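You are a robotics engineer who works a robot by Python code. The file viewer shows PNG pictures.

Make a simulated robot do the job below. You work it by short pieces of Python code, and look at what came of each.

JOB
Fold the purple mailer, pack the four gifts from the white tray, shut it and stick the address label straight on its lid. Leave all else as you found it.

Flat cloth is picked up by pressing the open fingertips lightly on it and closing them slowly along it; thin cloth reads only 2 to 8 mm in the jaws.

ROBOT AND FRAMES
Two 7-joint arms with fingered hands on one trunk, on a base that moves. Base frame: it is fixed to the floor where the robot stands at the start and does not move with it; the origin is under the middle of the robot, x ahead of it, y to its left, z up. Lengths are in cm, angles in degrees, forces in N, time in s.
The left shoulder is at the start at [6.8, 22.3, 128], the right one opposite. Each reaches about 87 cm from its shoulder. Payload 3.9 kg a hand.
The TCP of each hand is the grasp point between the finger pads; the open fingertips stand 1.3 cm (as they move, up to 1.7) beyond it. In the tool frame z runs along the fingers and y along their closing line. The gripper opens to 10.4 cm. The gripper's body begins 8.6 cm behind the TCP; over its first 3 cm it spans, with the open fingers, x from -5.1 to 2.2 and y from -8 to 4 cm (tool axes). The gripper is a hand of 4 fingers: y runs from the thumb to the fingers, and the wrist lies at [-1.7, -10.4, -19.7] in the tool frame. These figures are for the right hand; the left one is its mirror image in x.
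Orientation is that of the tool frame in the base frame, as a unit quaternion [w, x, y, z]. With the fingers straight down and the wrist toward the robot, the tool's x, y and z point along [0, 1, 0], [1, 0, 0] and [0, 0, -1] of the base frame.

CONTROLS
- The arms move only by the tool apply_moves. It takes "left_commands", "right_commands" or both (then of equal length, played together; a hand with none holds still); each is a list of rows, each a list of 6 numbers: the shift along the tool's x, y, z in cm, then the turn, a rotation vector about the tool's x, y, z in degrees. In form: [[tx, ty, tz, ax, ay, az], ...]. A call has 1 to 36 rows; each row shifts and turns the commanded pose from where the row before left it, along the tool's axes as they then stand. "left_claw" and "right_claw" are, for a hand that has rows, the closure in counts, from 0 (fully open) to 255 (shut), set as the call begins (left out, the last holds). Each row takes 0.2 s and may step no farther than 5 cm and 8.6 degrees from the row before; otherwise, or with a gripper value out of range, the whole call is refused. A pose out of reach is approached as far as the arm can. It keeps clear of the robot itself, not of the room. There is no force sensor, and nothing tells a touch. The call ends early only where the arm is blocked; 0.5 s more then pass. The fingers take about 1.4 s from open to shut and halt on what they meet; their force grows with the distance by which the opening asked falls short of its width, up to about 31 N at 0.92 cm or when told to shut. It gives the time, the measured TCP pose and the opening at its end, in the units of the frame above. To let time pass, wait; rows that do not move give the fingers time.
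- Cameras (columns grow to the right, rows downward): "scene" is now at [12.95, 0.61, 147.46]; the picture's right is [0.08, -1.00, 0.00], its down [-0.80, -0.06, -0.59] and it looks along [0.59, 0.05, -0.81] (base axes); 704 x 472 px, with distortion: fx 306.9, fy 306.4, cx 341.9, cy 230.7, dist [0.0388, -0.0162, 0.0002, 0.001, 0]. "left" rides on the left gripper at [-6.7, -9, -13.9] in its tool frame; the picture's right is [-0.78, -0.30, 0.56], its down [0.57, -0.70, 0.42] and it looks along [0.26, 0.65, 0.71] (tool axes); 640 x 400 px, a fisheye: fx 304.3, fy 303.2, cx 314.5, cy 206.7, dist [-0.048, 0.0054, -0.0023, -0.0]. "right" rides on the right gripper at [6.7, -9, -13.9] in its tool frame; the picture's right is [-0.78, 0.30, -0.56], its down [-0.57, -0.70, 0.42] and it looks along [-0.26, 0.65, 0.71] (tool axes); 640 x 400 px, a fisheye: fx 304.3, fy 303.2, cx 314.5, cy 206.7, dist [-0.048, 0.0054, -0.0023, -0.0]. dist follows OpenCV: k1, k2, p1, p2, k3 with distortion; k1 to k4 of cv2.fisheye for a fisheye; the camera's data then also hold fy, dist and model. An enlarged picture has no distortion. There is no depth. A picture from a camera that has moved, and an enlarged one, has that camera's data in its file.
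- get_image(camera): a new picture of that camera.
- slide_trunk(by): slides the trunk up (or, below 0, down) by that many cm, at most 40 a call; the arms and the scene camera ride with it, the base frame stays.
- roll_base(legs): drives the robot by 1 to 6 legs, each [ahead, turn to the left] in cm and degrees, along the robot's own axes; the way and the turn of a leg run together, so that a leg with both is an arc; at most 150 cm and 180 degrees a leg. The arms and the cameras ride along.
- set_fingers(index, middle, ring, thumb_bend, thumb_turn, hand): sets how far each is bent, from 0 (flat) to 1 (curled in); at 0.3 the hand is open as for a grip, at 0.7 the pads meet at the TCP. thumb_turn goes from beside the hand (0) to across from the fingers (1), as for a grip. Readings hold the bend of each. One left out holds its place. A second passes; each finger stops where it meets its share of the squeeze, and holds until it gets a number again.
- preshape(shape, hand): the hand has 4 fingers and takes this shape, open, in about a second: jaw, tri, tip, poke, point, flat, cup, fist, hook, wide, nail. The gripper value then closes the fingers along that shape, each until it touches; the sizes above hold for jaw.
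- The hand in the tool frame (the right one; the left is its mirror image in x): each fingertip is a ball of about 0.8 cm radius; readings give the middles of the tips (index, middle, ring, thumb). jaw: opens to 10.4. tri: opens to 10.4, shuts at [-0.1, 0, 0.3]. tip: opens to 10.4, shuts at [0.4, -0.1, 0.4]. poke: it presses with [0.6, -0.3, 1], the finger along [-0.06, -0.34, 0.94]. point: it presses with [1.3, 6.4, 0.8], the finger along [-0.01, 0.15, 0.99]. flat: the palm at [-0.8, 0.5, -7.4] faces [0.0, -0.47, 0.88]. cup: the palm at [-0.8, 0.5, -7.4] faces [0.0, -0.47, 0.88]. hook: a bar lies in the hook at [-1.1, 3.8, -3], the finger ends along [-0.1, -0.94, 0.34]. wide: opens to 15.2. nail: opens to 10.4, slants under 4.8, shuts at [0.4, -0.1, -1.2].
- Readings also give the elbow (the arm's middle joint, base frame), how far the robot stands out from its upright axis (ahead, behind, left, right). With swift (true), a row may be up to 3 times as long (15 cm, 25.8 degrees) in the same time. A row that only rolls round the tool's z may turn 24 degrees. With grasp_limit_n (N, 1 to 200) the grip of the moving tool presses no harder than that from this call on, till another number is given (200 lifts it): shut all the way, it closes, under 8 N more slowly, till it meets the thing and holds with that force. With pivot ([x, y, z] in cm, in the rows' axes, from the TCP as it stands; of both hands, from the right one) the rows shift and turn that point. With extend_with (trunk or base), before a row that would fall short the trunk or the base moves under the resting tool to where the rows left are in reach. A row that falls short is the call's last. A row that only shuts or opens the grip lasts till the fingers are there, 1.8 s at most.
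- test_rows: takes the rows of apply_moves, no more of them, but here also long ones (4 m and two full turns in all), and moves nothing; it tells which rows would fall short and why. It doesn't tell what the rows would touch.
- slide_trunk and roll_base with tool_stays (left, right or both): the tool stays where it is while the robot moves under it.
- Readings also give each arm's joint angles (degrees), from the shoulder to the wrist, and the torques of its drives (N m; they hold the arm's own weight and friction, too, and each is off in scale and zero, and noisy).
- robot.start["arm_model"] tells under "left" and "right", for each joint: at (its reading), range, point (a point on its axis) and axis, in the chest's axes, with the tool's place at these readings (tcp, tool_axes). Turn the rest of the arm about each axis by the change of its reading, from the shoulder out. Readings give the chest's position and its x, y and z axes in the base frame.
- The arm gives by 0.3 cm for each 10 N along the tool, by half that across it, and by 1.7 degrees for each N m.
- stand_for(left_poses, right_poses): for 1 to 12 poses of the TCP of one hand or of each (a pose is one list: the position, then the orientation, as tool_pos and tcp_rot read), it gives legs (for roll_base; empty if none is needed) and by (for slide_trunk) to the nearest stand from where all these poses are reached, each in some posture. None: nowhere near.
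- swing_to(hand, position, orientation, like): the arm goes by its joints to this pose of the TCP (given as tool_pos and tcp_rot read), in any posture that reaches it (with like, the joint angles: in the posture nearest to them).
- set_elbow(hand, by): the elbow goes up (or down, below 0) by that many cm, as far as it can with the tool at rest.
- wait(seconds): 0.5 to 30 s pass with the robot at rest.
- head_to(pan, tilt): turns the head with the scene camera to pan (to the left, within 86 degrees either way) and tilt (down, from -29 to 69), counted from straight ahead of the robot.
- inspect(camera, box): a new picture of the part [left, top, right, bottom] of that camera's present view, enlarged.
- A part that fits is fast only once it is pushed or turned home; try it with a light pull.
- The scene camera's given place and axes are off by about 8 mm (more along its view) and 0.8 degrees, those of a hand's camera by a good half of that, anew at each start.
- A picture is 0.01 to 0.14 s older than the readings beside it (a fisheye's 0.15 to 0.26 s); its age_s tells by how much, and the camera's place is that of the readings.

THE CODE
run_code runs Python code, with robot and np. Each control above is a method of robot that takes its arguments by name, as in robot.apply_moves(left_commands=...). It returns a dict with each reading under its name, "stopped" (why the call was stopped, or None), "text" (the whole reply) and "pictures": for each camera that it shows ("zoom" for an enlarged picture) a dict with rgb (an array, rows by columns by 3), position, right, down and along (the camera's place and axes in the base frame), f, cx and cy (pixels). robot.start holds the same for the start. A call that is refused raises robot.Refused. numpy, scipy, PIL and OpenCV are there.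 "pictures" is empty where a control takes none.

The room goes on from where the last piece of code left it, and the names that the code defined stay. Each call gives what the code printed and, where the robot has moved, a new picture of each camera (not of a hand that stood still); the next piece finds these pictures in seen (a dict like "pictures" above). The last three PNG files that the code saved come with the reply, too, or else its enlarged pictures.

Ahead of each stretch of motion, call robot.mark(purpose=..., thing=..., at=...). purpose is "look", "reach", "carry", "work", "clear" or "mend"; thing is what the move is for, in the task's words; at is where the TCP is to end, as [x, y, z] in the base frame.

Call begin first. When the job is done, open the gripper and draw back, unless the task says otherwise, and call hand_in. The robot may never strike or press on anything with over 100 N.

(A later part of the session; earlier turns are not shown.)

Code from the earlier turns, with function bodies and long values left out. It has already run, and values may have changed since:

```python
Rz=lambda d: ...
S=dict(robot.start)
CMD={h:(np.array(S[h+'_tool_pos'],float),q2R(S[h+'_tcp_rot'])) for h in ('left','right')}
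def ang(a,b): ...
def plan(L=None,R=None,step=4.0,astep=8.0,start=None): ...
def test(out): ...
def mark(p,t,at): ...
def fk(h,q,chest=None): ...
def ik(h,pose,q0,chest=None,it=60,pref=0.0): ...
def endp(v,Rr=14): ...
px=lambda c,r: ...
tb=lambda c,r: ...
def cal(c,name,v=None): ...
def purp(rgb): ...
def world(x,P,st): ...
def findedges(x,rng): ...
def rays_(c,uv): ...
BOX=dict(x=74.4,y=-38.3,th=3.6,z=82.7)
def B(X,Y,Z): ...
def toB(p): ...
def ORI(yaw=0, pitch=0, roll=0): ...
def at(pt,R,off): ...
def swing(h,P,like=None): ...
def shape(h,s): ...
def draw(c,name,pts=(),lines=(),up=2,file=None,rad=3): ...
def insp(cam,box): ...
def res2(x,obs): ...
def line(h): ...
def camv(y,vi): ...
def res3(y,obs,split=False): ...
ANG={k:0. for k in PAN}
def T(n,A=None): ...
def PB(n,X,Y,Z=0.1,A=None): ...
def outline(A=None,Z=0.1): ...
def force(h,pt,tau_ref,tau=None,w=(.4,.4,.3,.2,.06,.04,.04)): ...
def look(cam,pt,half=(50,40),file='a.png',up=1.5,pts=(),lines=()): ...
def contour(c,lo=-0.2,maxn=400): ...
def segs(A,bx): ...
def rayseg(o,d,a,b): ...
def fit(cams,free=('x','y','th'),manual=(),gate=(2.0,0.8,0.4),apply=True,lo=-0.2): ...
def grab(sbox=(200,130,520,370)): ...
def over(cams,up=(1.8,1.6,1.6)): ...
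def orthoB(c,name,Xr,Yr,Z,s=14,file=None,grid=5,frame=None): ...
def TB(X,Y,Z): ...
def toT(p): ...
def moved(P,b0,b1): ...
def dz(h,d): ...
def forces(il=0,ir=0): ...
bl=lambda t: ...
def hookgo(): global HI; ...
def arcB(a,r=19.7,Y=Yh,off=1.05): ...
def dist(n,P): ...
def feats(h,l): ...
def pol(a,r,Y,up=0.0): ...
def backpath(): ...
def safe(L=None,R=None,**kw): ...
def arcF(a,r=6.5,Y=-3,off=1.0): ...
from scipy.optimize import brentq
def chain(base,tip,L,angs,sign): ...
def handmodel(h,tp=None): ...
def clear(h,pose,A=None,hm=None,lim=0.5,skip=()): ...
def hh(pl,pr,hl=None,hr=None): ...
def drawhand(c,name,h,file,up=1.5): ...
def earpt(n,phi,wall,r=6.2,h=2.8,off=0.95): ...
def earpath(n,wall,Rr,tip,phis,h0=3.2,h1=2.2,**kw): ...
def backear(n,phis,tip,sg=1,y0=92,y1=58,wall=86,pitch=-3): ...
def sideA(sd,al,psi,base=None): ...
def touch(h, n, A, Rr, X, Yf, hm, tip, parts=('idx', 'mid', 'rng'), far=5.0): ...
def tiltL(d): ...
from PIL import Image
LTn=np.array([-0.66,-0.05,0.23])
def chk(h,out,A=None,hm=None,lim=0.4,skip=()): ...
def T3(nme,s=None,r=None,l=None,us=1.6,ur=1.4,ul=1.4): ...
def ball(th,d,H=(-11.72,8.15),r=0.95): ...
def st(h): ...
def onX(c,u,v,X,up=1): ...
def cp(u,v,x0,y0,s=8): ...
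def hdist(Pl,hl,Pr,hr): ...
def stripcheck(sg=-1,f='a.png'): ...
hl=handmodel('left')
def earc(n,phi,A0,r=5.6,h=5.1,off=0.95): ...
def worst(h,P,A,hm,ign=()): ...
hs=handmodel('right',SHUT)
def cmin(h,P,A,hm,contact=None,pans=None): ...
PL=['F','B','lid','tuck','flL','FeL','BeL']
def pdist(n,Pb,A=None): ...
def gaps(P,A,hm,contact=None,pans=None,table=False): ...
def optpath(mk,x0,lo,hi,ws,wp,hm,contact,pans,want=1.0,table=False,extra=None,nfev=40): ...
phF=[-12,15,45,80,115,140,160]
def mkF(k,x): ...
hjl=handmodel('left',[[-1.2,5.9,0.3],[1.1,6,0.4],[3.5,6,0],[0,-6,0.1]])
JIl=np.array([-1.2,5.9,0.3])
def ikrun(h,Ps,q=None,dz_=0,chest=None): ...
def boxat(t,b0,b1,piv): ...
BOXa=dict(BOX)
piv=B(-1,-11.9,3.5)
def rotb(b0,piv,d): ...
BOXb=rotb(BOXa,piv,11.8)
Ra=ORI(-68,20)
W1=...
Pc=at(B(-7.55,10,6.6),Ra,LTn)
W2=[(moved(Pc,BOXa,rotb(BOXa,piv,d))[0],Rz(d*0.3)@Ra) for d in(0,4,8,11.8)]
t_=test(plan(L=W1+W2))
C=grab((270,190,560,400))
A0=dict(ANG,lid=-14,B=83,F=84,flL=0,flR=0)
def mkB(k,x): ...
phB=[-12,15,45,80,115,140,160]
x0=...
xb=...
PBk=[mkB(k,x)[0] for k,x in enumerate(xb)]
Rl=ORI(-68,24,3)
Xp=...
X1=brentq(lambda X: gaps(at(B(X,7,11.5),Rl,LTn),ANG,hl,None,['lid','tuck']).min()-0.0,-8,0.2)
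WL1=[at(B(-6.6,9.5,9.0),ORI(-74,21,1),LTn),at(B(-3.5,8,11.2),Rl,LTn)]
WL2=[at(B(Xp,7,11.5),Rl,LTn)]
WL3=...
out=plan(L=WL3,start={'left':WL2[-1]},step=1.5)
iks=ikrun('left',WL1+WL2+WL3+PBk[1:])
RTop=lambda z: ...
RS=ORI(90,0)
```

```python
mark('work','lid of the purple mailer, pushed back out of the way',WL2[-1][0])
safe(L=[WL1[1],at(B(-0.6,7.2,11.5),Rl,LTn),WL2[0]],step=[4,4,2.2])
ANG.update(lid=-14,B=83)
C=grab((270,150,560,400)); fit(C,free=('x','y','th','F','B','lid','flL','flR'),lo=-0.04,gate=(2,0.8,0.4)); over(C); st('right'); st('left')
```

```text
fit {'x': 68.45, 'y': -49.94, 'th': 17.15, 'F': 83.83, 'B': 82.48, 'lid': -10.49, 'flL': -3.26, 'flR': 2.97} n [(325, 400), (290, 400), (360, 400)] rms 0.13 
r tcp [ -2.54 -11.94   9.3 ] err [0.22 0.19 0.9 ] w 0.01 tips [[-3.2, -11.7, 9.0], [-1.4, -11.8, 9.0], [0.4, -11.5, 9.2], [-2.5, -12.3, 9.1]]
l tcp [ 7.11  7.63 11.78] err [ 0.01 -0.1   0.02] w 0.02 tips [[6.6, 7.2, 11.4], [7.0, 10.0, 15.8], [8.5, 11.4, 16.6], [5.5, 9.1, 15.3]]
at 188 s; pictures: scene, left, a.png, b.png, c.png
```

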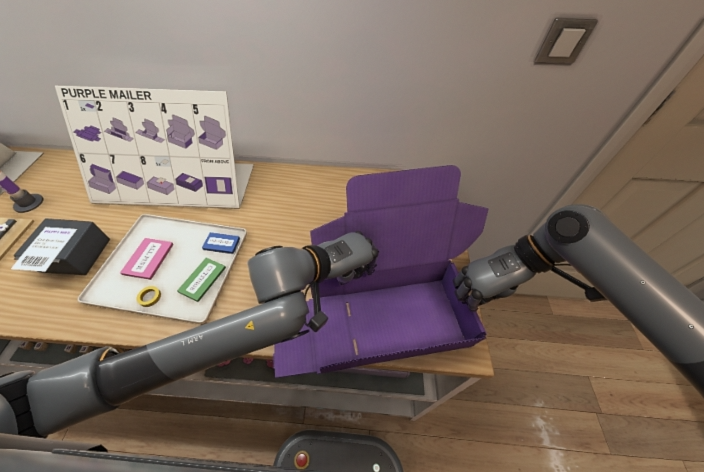

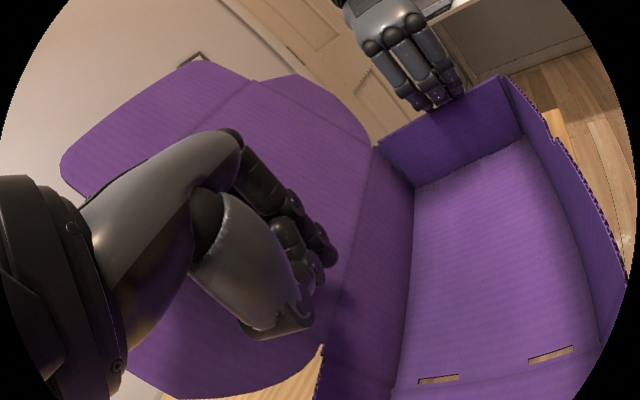

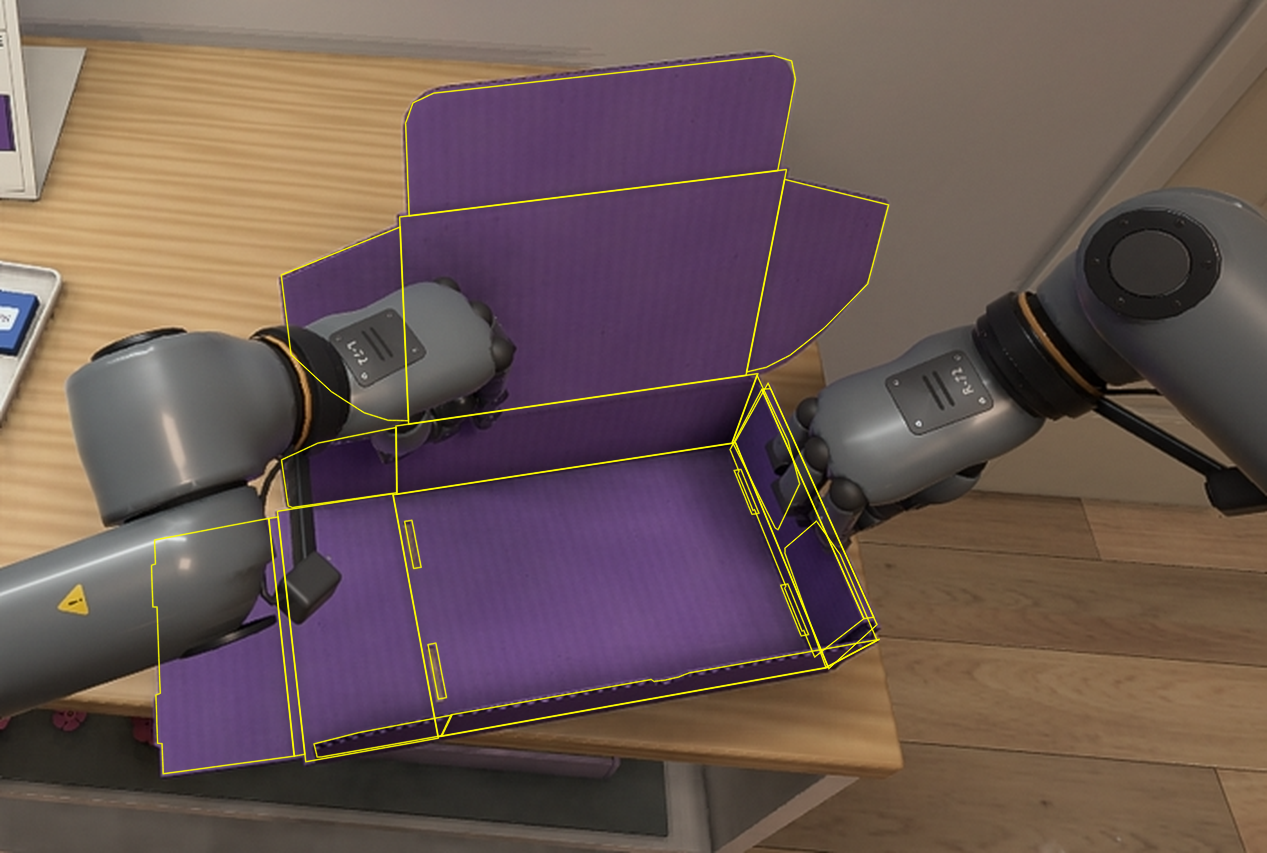

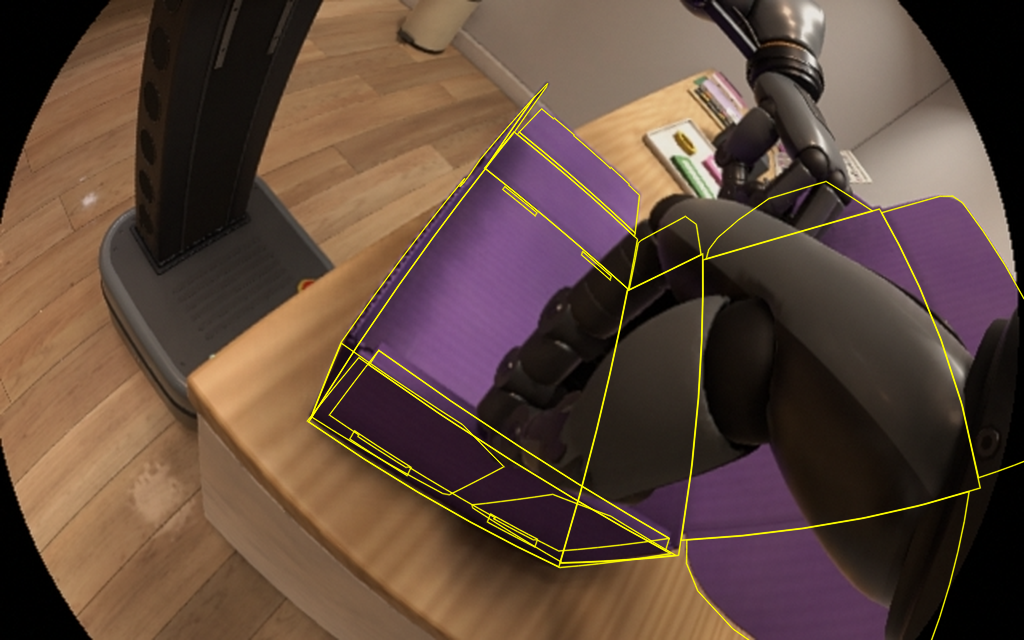

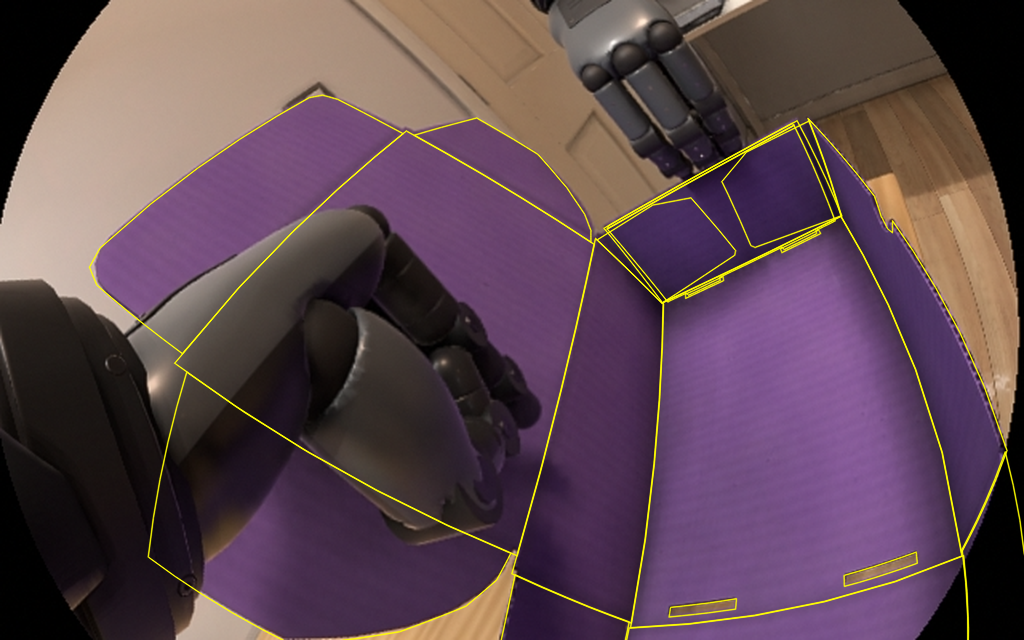

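```python
FT=np.array([-0.2,0.38,0.45]); hs=handmodel('right')
Rf=ORI(72,3); RF=lambda z,Y=-3.5: at(B(-0.8,Y,z),Rf,FT)
WR=[(CMD['right'][0]+[0,0,2.0],CMD['right'][1]),at(B(-1.6,-8.0,10.6),ORI(84,1),FT),at(B(-1.0,-4.8,7.5),ORI(77,2),FT),RF(3.0),RF(1.4),RF(0.35)]
WL=[at(B(5.6,8.2,11.3),Rl,LTn),at(B(5.3,12,10.6),ORI(-70,26,3),LTn),at(B(5.4,16,9.4),ORI(-71,28,3),LTn),at(B(6.0,19.5,7.8),ORI(-72,30,3),LTn),at(B(6.6,21,6.8),ORI(-72,31,3),LTn)]
out=plan(L=WL,R=WR,step=4.6); chk('left',out,None,hl,0.6); chk('right',out,None,hs,0.6,skip=('floor',)); print(len(out['left']))
mark('reach','floor of the mailer (right hand) and back left ear (left hand)',RF(0.35)[0])
safe(L=WL,R=WR,step=4.6); st('right'); st('left')
C=grab((270,150,560,400)); fit(C,free=('x','y','th','F','B','lid','flL','flR'),lo=-0.04,gate=(2,0.8,0.4)); draw(C[0][1],'scene',lines=outline(),up=1.6,file='a.png'); print(toT(B(-7.3,28.5,0)))
```

```text
r 5 {'table:th2': 0.6}
r 6 {'table:idx3': -0.4, 'table:mid3': -0.4, 'table:rng3': -0.2, 'table:th2': -0.5}
7
r tcp [-0.91 -3.81  1.46] err [0.2  0.01 0.68] w 0.01 tips [[-1.4, -3.2, 1.1], [0.3, -3.7, 1.1], [2.0, -4.4, 1.4], [-0.8, -4.0, 1.2]]
l tcp [ 7.11 21.18  7.12] err [-0.08 -0.11  0.07] w 0.02 tips [[6.5, 20.7, 6.7], [7.1, 24.0, 10.8], [8.7, 25.3, 11.6], [5.5, 23.2, 10.4]]
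fit {'x': 68.55, 'y': -49.55, 'th': 15.61, 'F': 83.5, 'B': 84.0, 'lid': -2.8, 'flL': 1.85, 'flR': 0.92} n [(359, 400), (347, 400), (382, 400)] rms 0.14 
[-20.53  15.53   0.  ]
at 191 s; pictures: scene, right, left, a.png
```

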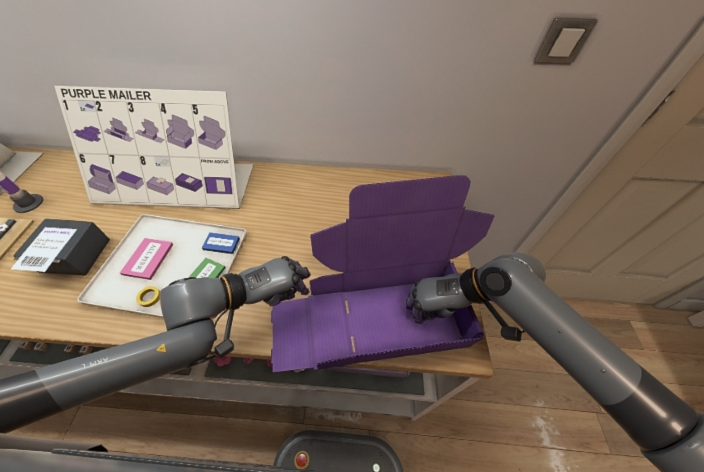

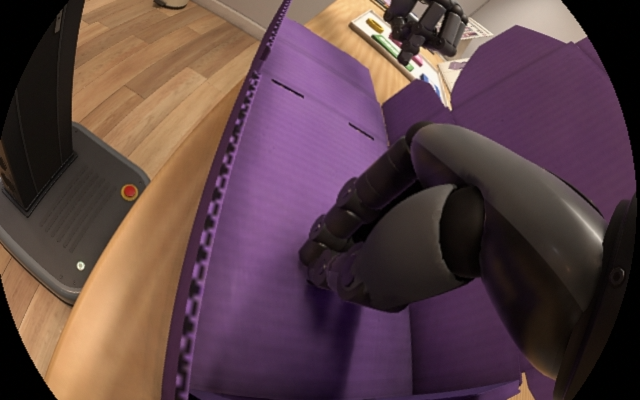

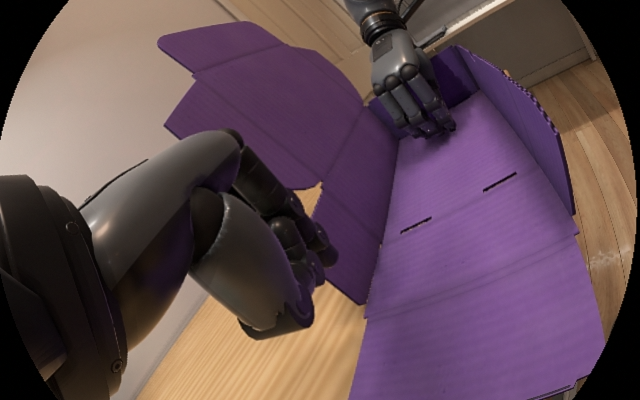

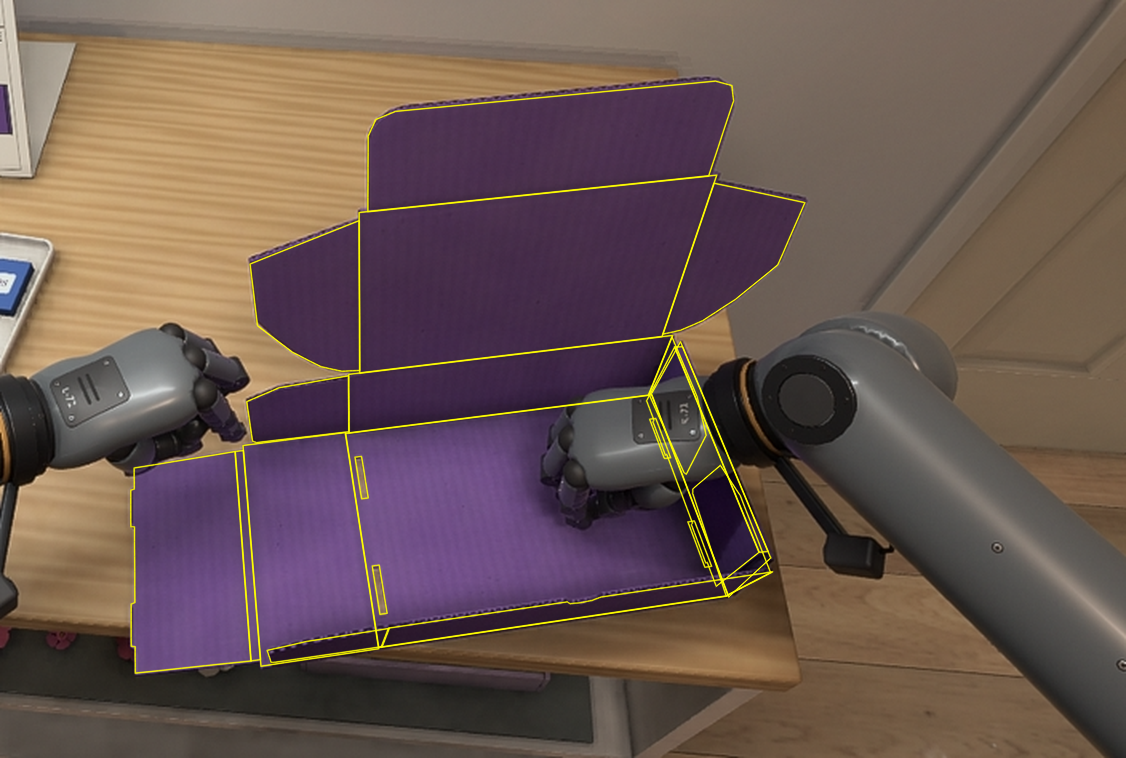

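```python
A0=dict(ANG,flL=0,flR=0)
phB=[-10,15,45,80,115,140,160]
xb=optpath(mkB,xb,[-110,0,-20,4.0,4.5],[-44,50,24,5.9,6.4],[.01,.02,.02,.3,.3],[.004,.012,.005,.1,.1],hl,{'BeL':['idx3','idx2']},PL,want=0.9)
PBk=[mkB(k,x)[0] for k,x in enumerate(xb)]
WL3=[at(B(8.4,21.6,5.9),ORI(*xb[0][:3]),LTn),at(B(10.4,20.9,5.5),ORI(*xb[0][:3]),LTn),PBk[0]]
chk('left',plan(L=WL3,step=1),A0,hl,0.6)
iks=ikrun('left',PBk)
for k,x in enumerate(xb):
    P,A=mkB(k,x); print(phB[k],np.round(x,1),clear('left',P,A,hl,0.7),iks[k],hh(P,CMD['right'],hl,hs))
def dense(mk,xs,phs,n,A_,phis):
    out=[]
    for ph in phis:
        x=[np.interp(ph,phs,xs[:,j]) for j in range(xs.shape[1])]; p,A=earc(n,ph,A_,h=x[3],r=x[4]); out.append(at(p,ORI(*x[:3]),LTn))
    return out
arcB=dense(mkB,xb,phB,'BeL',A0,[5,22,40,58,76,94,112,130,146,159])
print(test(plan(L=WL3+arcB))[:100])
```

```text
-10 [-71.1  32.3  12.    5.6   6.4] {'BeL:idx2': -0.3, 'BeL:idx3': -0.3} ([0, 51, -48, 111, 10, -1, 12], 0.0, 33, 42) (20.0, 'idx1', 'mid1')
15 [-68.   29.5  12.5   5.6   6.3] {'BeL:idx2': -0.4, 'BeL:idx3': -0.4} ([-9, 47, -44, 117, 5, -9, 10], 0.0, 27, 39) (19.1, 'idx1', 'mid1')
45 [-64.6  27.2  13.4   5.5   6.2] {'BeL:idx2': -0.5, 'BeL:idx3': -0.4} ([-16, 39, -43, 121, -5, -17, 10], 0.0, 23, 37) (16.7, 'idx1', 'idx1')
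80 [-61.   25.5  14.8   5.5   6.2] {'BeL:idx2': -0.4, 'BeL:idx3': -0.4} ([-21, 28, -45, 121, -16, -24, 9], 0.0, 23, 36) (13.0, 'idx1', 'idx1')
115 [-57.3  24.5  16.6   5.5   6.2] {'BeL:idx2': -0.2, 'BeL:idx3': -0.3} ([-23, 15, -46, 116, -27, -28, 8], 0.0, 28, 37) (9.1, 'idx1', 'idx1')
140 [-53.6  24.4  18.7   5.5   6.1] {'BeL:idx2': -0.0, 'BeL:idx3': -0.2} ([-24, 4, -45, 109, -37, -28, 9], 0.0, 27, 39) (7.2, 'idx1', 'idx1')
160 [-50.   25.4  21.1   5.5   6.2] {'BeL:idx2': 0.2, 'BeL:idx3': -0.2} ([-21, 2, -46, 102, -53, -28, 25], 0.0, 25, 41) (6.2, 'idx1', 'mid1')
every row is in reach
left fingertips at the last pose, as now bent (base frame): [[72.0, -41.9, 87.
at 191 s; pictures: scene
```

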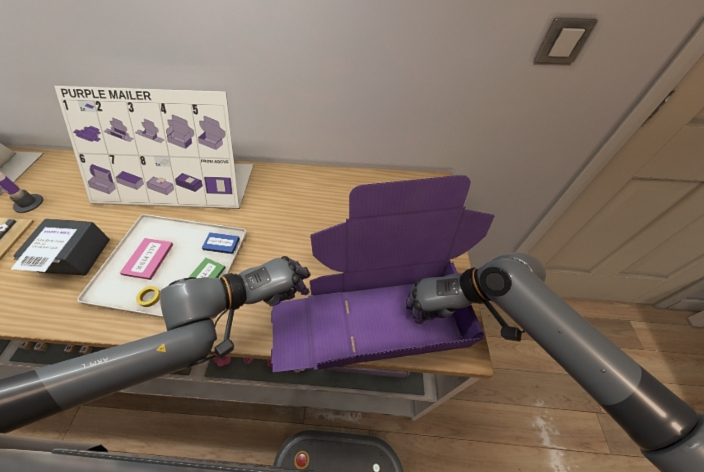

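```python
mark('work','back left ear',arcB[-1][0])
safe(L=WL3+arcB); st('left'); st('right')
ANG.update(BeL=160)
C=grab((270,150,560,400)); fit(C,free=('x','y','th','F','B','lid'),lo=-0.04,gate=(2,0.8,0.4)); 
look('right',B(6,9,5),(50,45),'b.png',1.2,lines=outline()); look('scene',B(6,10,5),(45,40),'a.png',1.2,lines=outline());
```

```text
l tcp [5.52 6.91 6.35] err [-0.2  -0.15  0.05] w 0.02 tips [[5.1, 6.3, 5.9], [3.6, 8.3, 10.3], [4.1, 10.0, 11.6], [2.7, 7.0, 9.4]]
r tcp [-1.06 -4.09  1.59] err [0.15 0.12 0.81] w 0.01 tips [[-1.6, -3.4, 1.2], [0.2, -4.1, 1.2], [1.9, -4.5, 1.5], [-1.0, -4.3, 1.4]]
fit {'x': 68.56, 'y': -49.55, 'th': 15.54, 'F': 84.46, 'B': 83.61, 'lid': -1.91} n [(288, 400), (337, 400), (350, 400)] rms 0.14
at 195 s; pictures: scene, left, b.png, a.png
```

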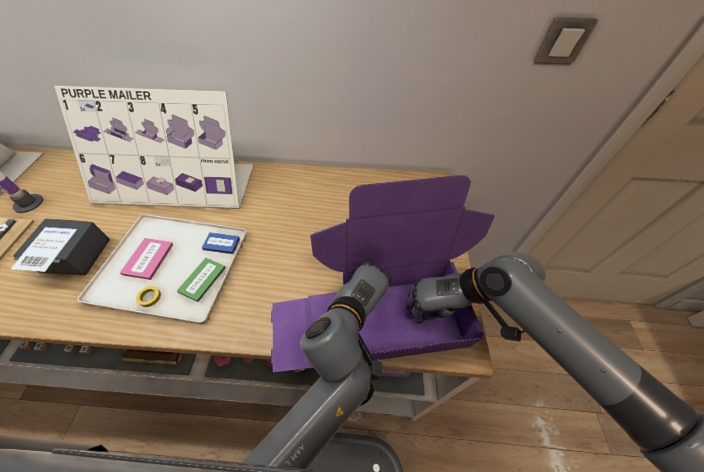

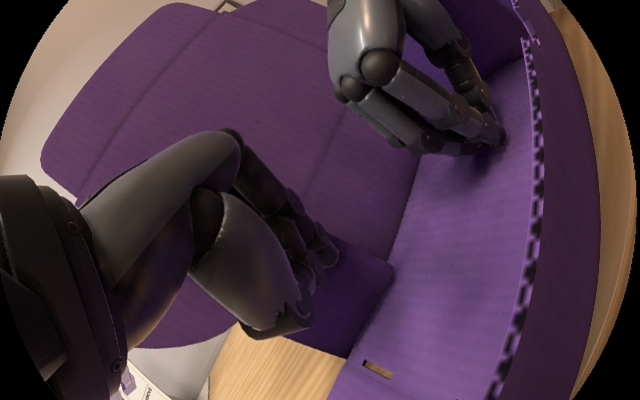

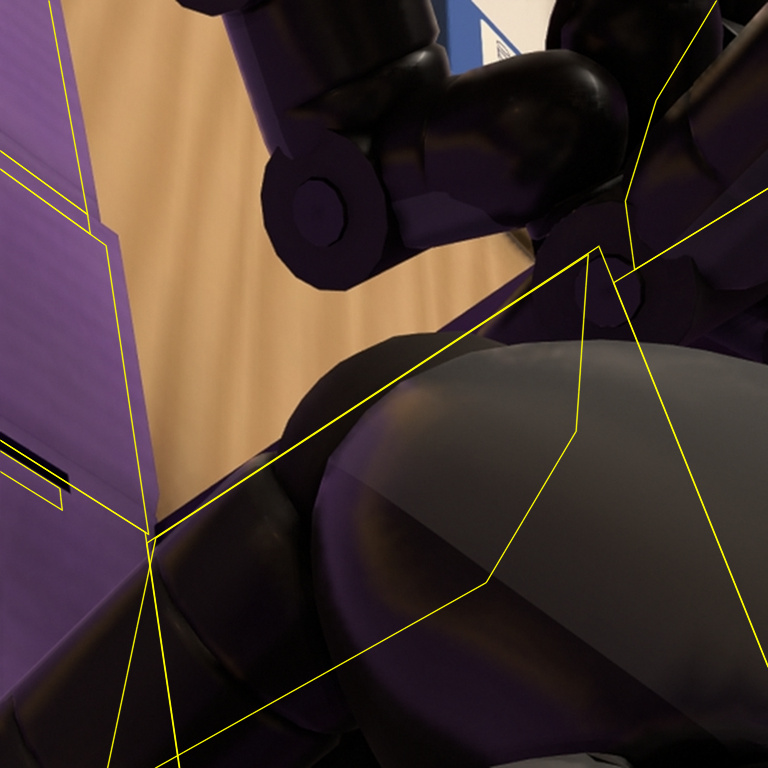

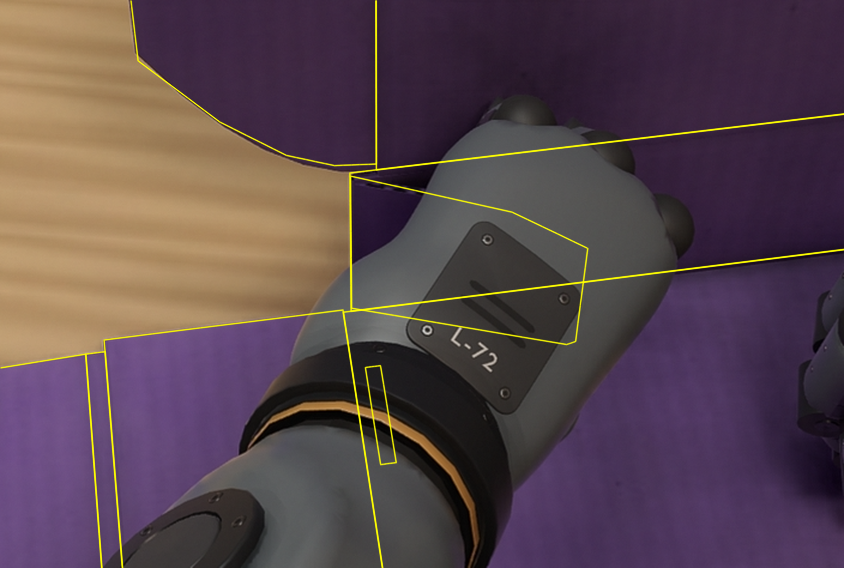

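```python
rel=dense(mkB,xb,phB,'BeL',A0,[163,150,130,108,88,72])
A0=dict(ANG,BeL=88,flL=0,flR=0)
xf=np.array([[-78,17,0,5.5,5.9],[-79,17,0,5.5,5.9],[-81,17,0,5.5,5.9],[-84,17,0,5.5,5.9],[-87,17,0,5.5,5.9],[-90,17,-2,5.5,5.9],[-92,17,-4,5.5,5.9]],float)
arcF_=dense(mkF,xf,phF,'FeL',A0,[-10,5,22,40,58,76,94,112,130,146,161])
tr=[at(B(-0.8,16.8,5.8),ORI(-68,22,9),LTn),at(B(-4.6,19.8,5.8),ORI(-73,19,4),LTn),at(B(-8.2,21.6,5.7),ORI(-77,17,0),LTn),at(B(-10.4,20.6,5.6),ORI(-78,17,0),LTn)]
chk('left',plan(L=tr+arcF_[:1],start={'left':rel[-1]},step=1),A0,hl,0.5)
for ph,P in zip([-10,5,22,40,58,76,94,112,130,146,161],arcF_):
    c={k:v for k,v in clear('left',P,dict(A0,FeL=ph),hl,0.6).items() if k not in('FeL:idx2','FeL:idx3')}
    if c: print(ph,c)
print(hh(arcF_[-1],CMD['right'],hl,hs)); [print(i) for i in ikrun('left',rel[-1:]+tr+arcF_[::3]+arcF_[-1:])]
t_=test(plan(L=rel+tr+arcF_,step=5)); print(t_[:100])
if 'short' not in t_:
    safe(L=rel[:1]); 
    mark('reach','front left ear',arcF_[0][0]); safe(L=rel[1:]+tr+arcF_[:1],step=5); st('left')
    ANG.update(BeL=88); C=grab((270,150,560,400)); fit(C,free=('x','y','th','F','B','lid','BeL'),lo=-0.04,gate=(2,0.8,0.4)); draw(C[0][1],'scene',lines=outline(),up=1.6,file='a.png')
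```

```text
(4.6, 'mid1', 'idx1')
([-18, 34, -46, 120, -19, -22, 18], 0.0, 24, 36)
([-11, 51, -53, 126, -11, -20, 25], 0.0, 18, 34)
([-5, 66, -61, 129, -13, -14, 37], 0.0, 15, 32)
([2, 75, -70, 130, -22, -8, 51], 0.0, 14, 31)
([5, 74, -75, 130, -34, -9, 62], 0.0, 14, 30)
([17, 70, -85, 128, -38, -14, 70], 0.0, 16, 31)
([29, 70, -88, 123, -34, -7, 75], 0.0, 21, 33)
([44, 63, -96, 117, -27, -6, 75], 0.0, 27, 37)
([53, 53, -103, 112, -22, -4, 76], 0.0, 32, 39)
([54, 51, -104, 111, -21, -4, 77], 0.0, 33, 40)
every row is in reach
left fingertips at the last pose, as now bent (base frame): [[61.2, -44.7, 87.
l tcp [-9.89 17.65  5.49] err [-0.13 -0.23 -0.13] w 0.02 tips [[-10.5, 17.4, 5.2], [-9.2, 19.5, 9.7], [-7.4, 20.5, 10.5], [-10.8, 19.0, 9.3]]
fit {'x': 68.49, 'y': -49.58, 'th': 15.4, 'F': 84.56, 'B': 84.25, 'lid': -3.23, 'BeL': 82.78} n [(359, 400), (342, 400), (290, 400)] rms 0.15
at 199 s; pictures: scene, left, a.png
```

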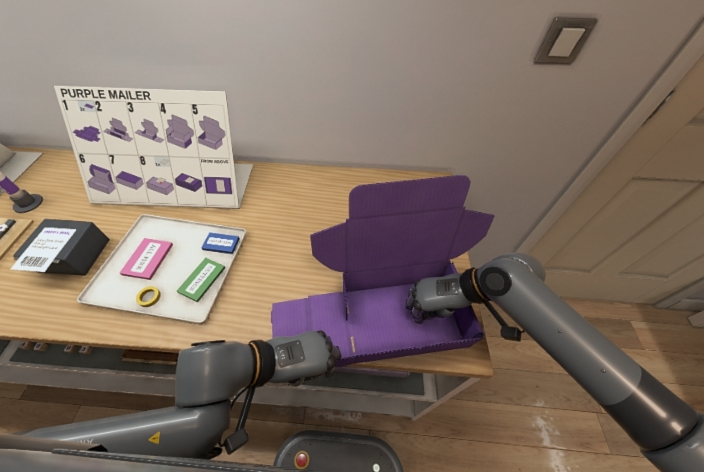

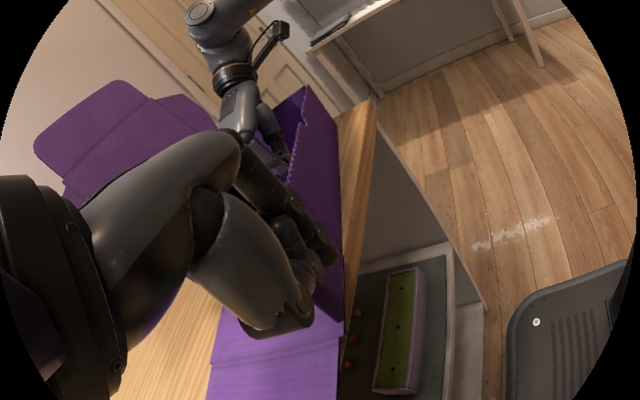

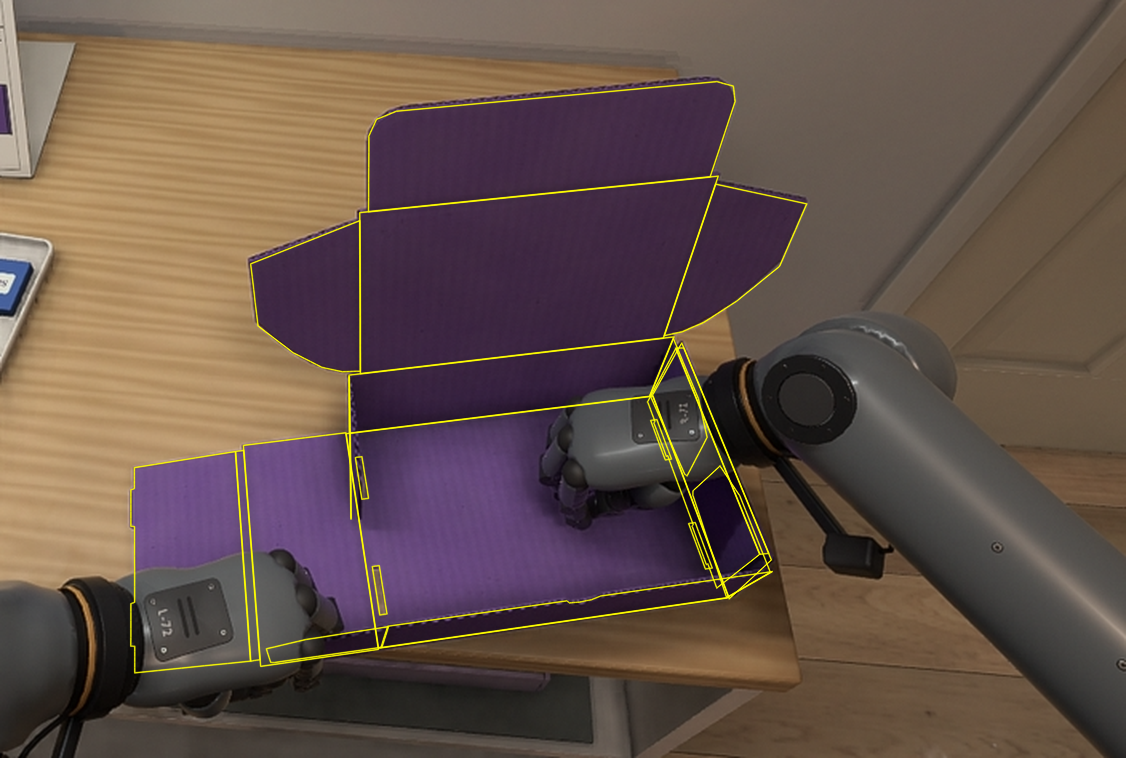

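```python
ANG.update(BeL=90); A0=dict(ANG,flL=0,flR=0)
arcF_=dense(mkF,xf,phF,'FeL',A0,[5,22,40,58,76,94,112,130,146,158,164])
mark('work','front left ear',arcF_[-1][0])
safe(L=arcF_); st('left'); st('right'); print(toB(arcF_[-1][0]+arcF_[-1][1]@LTn))
ANG.update(FeL=162)
look('right',B(-6,9,5),(60,55),'b.png',1.2,lines=outline()); look('scene',B(-6,10,5),(45,40),'a.png',1.2,lines=outline());
```

```text
l tcp [-5.35  6.58  6.  ] err [-0.1  -0.11 -0.01] w 0.02 tips [[-6.0, 6.5, 5.7], [-3.9, 8.2, 10.1], [-1.8, 8.6, 10.8], [-5.6, 8.1, 9.8]]
r tcp [-0.96 -4.06  1.58] err [0.17 0.13 0.8 ] w 0.01 tips [[-1.5, -3.4, 1.2], [0.2, -3.9, 1.2], [2.0, -4.5, 1.5], [-0.8, -4.2, 1.4]]
[-5.92  6.71  5.82]
at 201 s; pictures: scene, left, b.png, a.png
```

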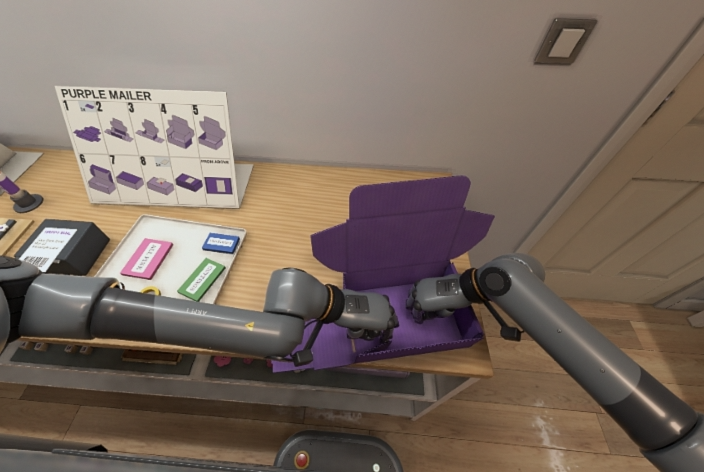

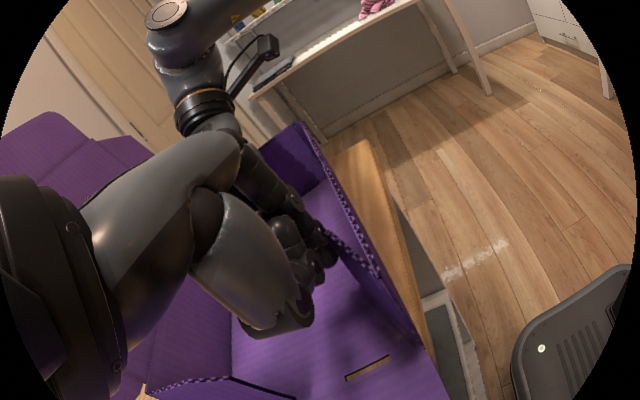

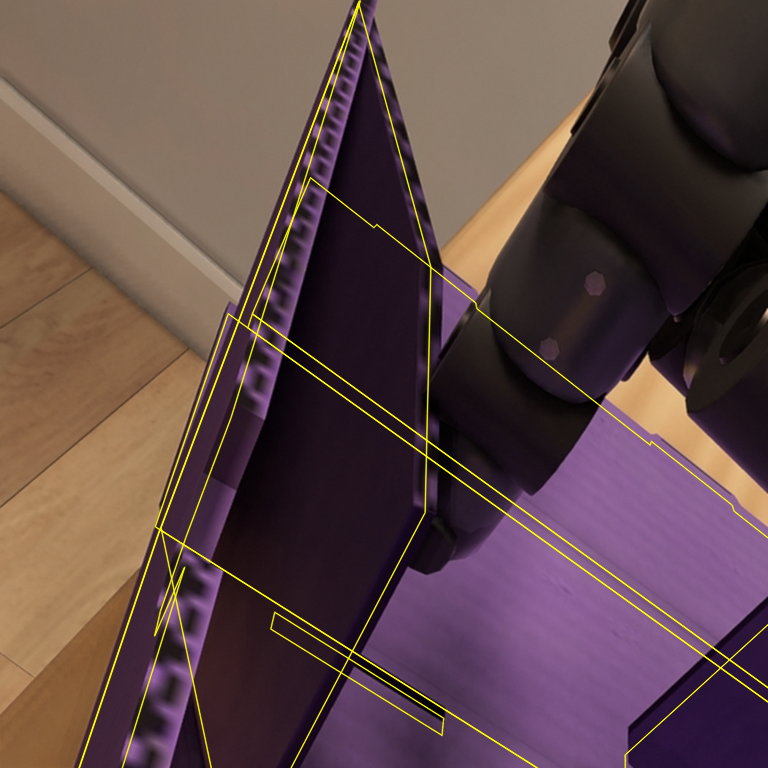

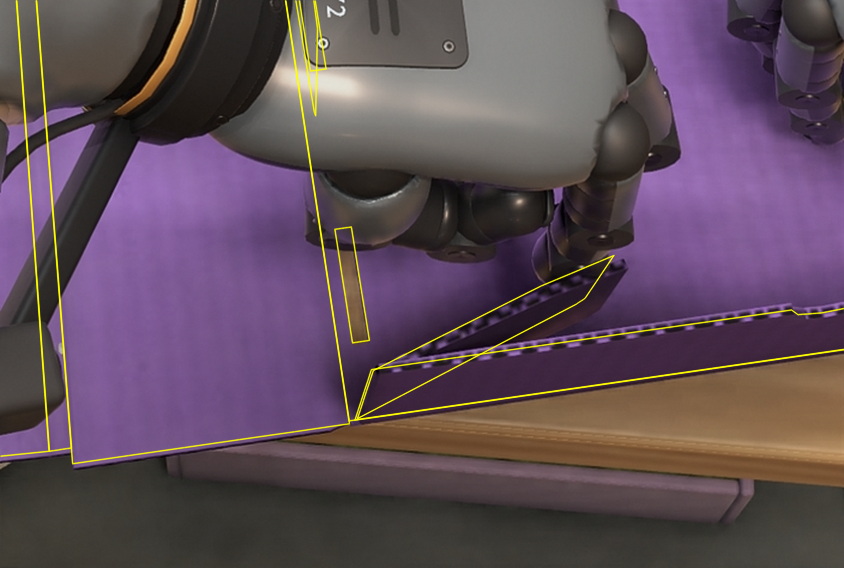

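```python
rel=dense(mkF,xf,phF,'FeL',A0,[150,130,108,88,70])
A1=dict(ANG,FeL=90,BeL=90,flL=0,flR=0)
def sideS(sd,al,psi,base): 
    A=dict(base); A['O'+sd]=al; A['S'+sd]=psi/2; A['I'+sd]=psi/2; return A
kL=[(-8,0,-16,44,-6.3,25.4),(0,0,-16,44,-6.3,25.4),(7,1,-21,43,-6.0,25.6),(16,3,-32,41,-5.4,25.9),(28,6,-48,38,-4.6,26.1),(42,10,-65,34,-3.8,26.3),(57,14,-78,29,-3.2,26.4),(73,19,-86,24,-2.8,26.5),(88,25,-90,18,-2.6,26.6),(90,45,-90,11,-2.6,26.5),(89,66,-90,5,-2.6,26.3),(88,86,-90,0,-2.6,26.0)]
SPL=[touch('left','IL',sideS('L',al,ps,A1),ORI(yw,pt_),X,Yf,hjl,JIl) for al,ps,yw,pt_,X,Yf in kL]
iks=ikrun('left',SPL,[-20,40,-45,110,-10,20,20])
for k,P,i_ in zip(kL,SPL,iks): print(k,'tip',np.round(toB(P[0]+P[1]@JIl),1),'T',np.round(toT(P[0]+P[1]@JIl)[0],1),clear('left',P,sideS('L',k[0],k[1],A1),hjl,0.7),i_,hh(P,CMD['right'],hjl,hs)[0])
C=grab((270,150,560,400))
Image.fromarray(C[2][1]['rgb']).save('a.png')
```

```text
(-8, 0, -16, 44, -6.3, 25.4) tip [-6.3 24.8 -5.1] T -18.7 {'IL:mid1': 0.3, 'IL:mid2': -0.0, 'table:idx3': 0.3, 'table:mid3': -0.0, 'table:rng3': 0.1} ([-50, 4, -31, 86, 14, 44, -23], 0.0, 16, 51) 26.6
(0, 0, -16, 44, -6.3, 25.4) tip [-6.3 25.4 -3. ] T -18.9 {'IL:idx2': 0.6, 'IL:mid1': 0.3, 'IL:mid2': -0.0, 'table:idx3': 0.4, 'table:mid3': 0.1, 'table:rng3': 0.2} ([-50, 14, -37, 96, 29, 42, -34], 0.0, 16, 49) 26.6
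(7, 1, -21, 43, -6.0, 25.6) tip [-6.  25.9 -1.1] T -18.7 {'IL:idx2': 0.3, 'IL:mid1': 0.1, 'IL:mid2': 0.0, 'table:idx3': 0.2, 'table:mid2': 0.7, 'table:mid3': -0.3, 'table:rng3': -0.4} ([-46, 28, -43, 106, 45, 41, -43], 0.0, 20, 47) 26.6
(16, 3, -32, 41, -5.4, 25.9) tip [-5.4 26.2  1.5] T -18.1 {'IL:idx1': 0.1, 'IL:idx2': -0.0, 'table:mid3': 0.7} ([-43, 44, -45, 116, 54, 35, -44], 0.0, 23, 43) 26.4
(28, 6, -48, 38, -4.6, 26.1) tip [-4.6 25.3  5.5] T -17.2 {'IL:idx1': 0.3, 'IL:idx2': 0.0, 'IL:idx3': 0.3} ([-41, 58, -40, 125, 47, 23, -32], 0.0, 19, 39) 25.1
(42, 10, -65, 34, -3.8, 26.3) tip [-3.8 22.9  9.4] T -15.9 {'IL:idx2': -0.0, 'IL:idx3': 0.0, 'IL:mid2': 0.5, 'IL:mid3': 0.5} ([-31, 71, -41, 130, 31, 15, -9], 0.0, 14, 35) 22.5
(57, 14, -78, 29, -3.2, 26.4) tip [-3.2 19.6 12.2] T -14.6 {'IL:idx2': 0.3, 'IL:idx3': -0.0, 'IL:mid2': 0.4, 'IL:mid3': 0.3} ([-9, 81, -54, 131, 12, 11, 20], 0.0, 13, 34) 19.4
(73, 19, -86, 24, -2.8, 26.5) tip [-2.8 15.5 13.9] T -13.3 {'IL:idx3': -0.0, 'IL:mid2': 0.6, 'IL:mid3': 0.0, 'IL:rng3': 0.4} ([20, 82, -75, 129, -8, 8, 47], 0.0, 15, 33) 15.7
(88, 25, -90, 18, -2.6, 26.6) tip [-2.6 11.3 14.3] T -12.2 {'IL:idx3': 0.1, 'IL:mid3': -0.0, 'IL:rng3': 0.3} ([50, 77, -98, 126, -22, 4, 71], 0.0, 18, 33) 11.8
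(90, 45, -90, 11, -2.6, 26.5) tip [-2.6  8.9 13.3] T -11.7 {'IL:idx3': 0.1, 'IL:mid3': -0.0, 'IL:rng3': 0.3} ([73, 69, -117, 125, -27, -3, 89], 0.0, 19, 33) 9.2
(89, 66, -90, 5, -2.6, 26.3) tip [-2.6  7.7 11.8] T -11.5 {'IL:idx3': 0.1, 'IL:mid3': 0.0, 'IL:rng3': 0.4} ([87, 60, -128, 123, -22, -7, 95], 0.0, 19, 34) 7.6
(88, 86, -90, 0, -2.6, 26.0) tip [-2.6  7.2 10.1] T -11.4 {'IL:idx3': 0.1, 'IL:mid3': 0.0, 'IL:rng3': 0.4} ([92, 53, -132, 123, -10, -11, 89], 0.0, 15, 35) 6.7
at 201 s; pictures: a.png
```

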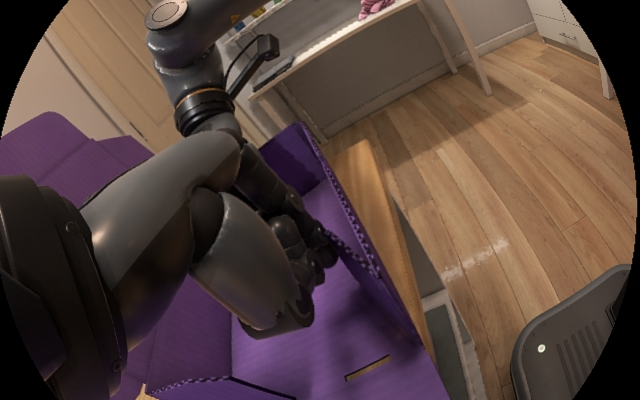

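```python
Wa=[at(B(-3.2,19,6.6),ORI(-78,19),LTn),at(B(-5.2,23.5,7.6),ORI(-70,22),LTn),at(B(-8.5,27,8.2),ORI(-62,25),LTn)]
pre=at(B(-9.6,25.9,-3.4),ORI(-16,46),JIl)
Wb=[at(B(-10.5,25,7.0),ORI(-46,32),JIl),at(B(-11.2,25.8,1.5),ORI(-30,40),JIl),pre]
chk('left',plan(L=Wa,start={'left':rel[-1]},step=1.5),A1,hl,0.6); print(clear('left',Wa[-1],A1,hjl,1.0)); chk('left',plan(L=Wb,start={'left':Wa[-1]},step=1.5),A1,hjl,0.8)
t_=test(plan(L=rel+Wa+Wb+SPL[3:],step=5)); print(t_[:400])
```

```text
{}
every row is in reach
left fingertips at the last pose, as now bent (base frame): [[63.0, -37.7, 92.0], [64.6, -36.8, 96.8], [66.4, -36.0, 97.7], [62.9, -37.3, 96.3]]
at 201 s; pictures: scene
```

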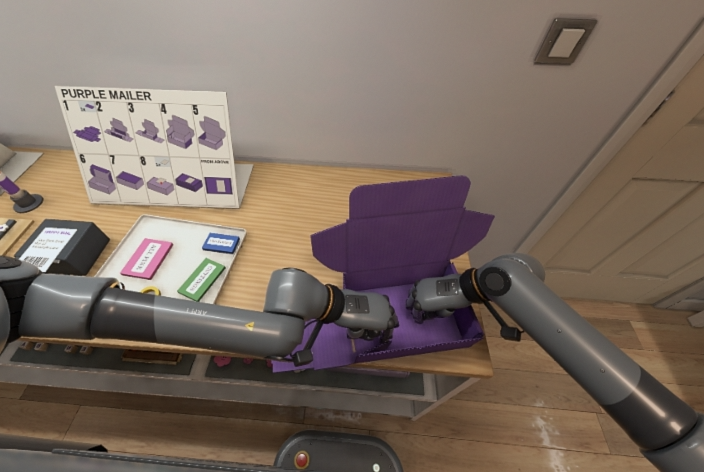

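```python
mark('reach','left side panel, from below at the table edge',pre[0])
safe(L=rel+Wa,step=5)
shape('left','jaw'); print(S['left_fingertips'],S['left_shape'])
safe(L=Wb,step=4.5,lc=0); st('left'); print(S['left_joint angles'])
ANG.update(FeL=90,BeL=90)
C=grab((230,150,560,420)); fit(C,free=('x','y','th','F','B','lid'),lo=-0.04,gate=(2,0.8,0.4))
edge=[[TB(-17.6,y,0) for y in(-28,0,15,30,45)],[TB(-17.6,y,-2) for y in(-28,0,15,30,45)]]
draw(C[0][1],'scene',lines=outline()+edge,up=1.6,file='a.png'); draw(C[2][1],'left',lines=outline()+edge,up=1.6,file='b.png'); draw(C[1][1],'right',lines=outline()+edge,up=1.6,file='c.png');
```

```text
[[-1.04, 5.08, 0.55], [1.12, 5.55, 0.43], [3.49, 5.42, 0.11], [0.02, -5.63, 0.26]] jaw
l tcp [-13.53  28.34  -7.48] err [-0.12  0.1  -0.04] w 9.56 tips [[-9.8, 26.0, -3.5], [-9.0, 28.2, -3.5], [-8.5, 30.6, -3.3], [-17.5, 29.5, -11.9]]
[-46.0, 21.7, -45.9, 92.8, 39.3, 53.6, -38.4]
fit {'x': 68.51, 'y': -49.67, 'th': 15.81, 'F': 83.21, 'B': 84.12, 'lid': -3.44} n [(272, 400), (334, 400), (300, 387)] rms 0.14
at 208 s; pictures: scene, left, a.png, b.png, c.png
```

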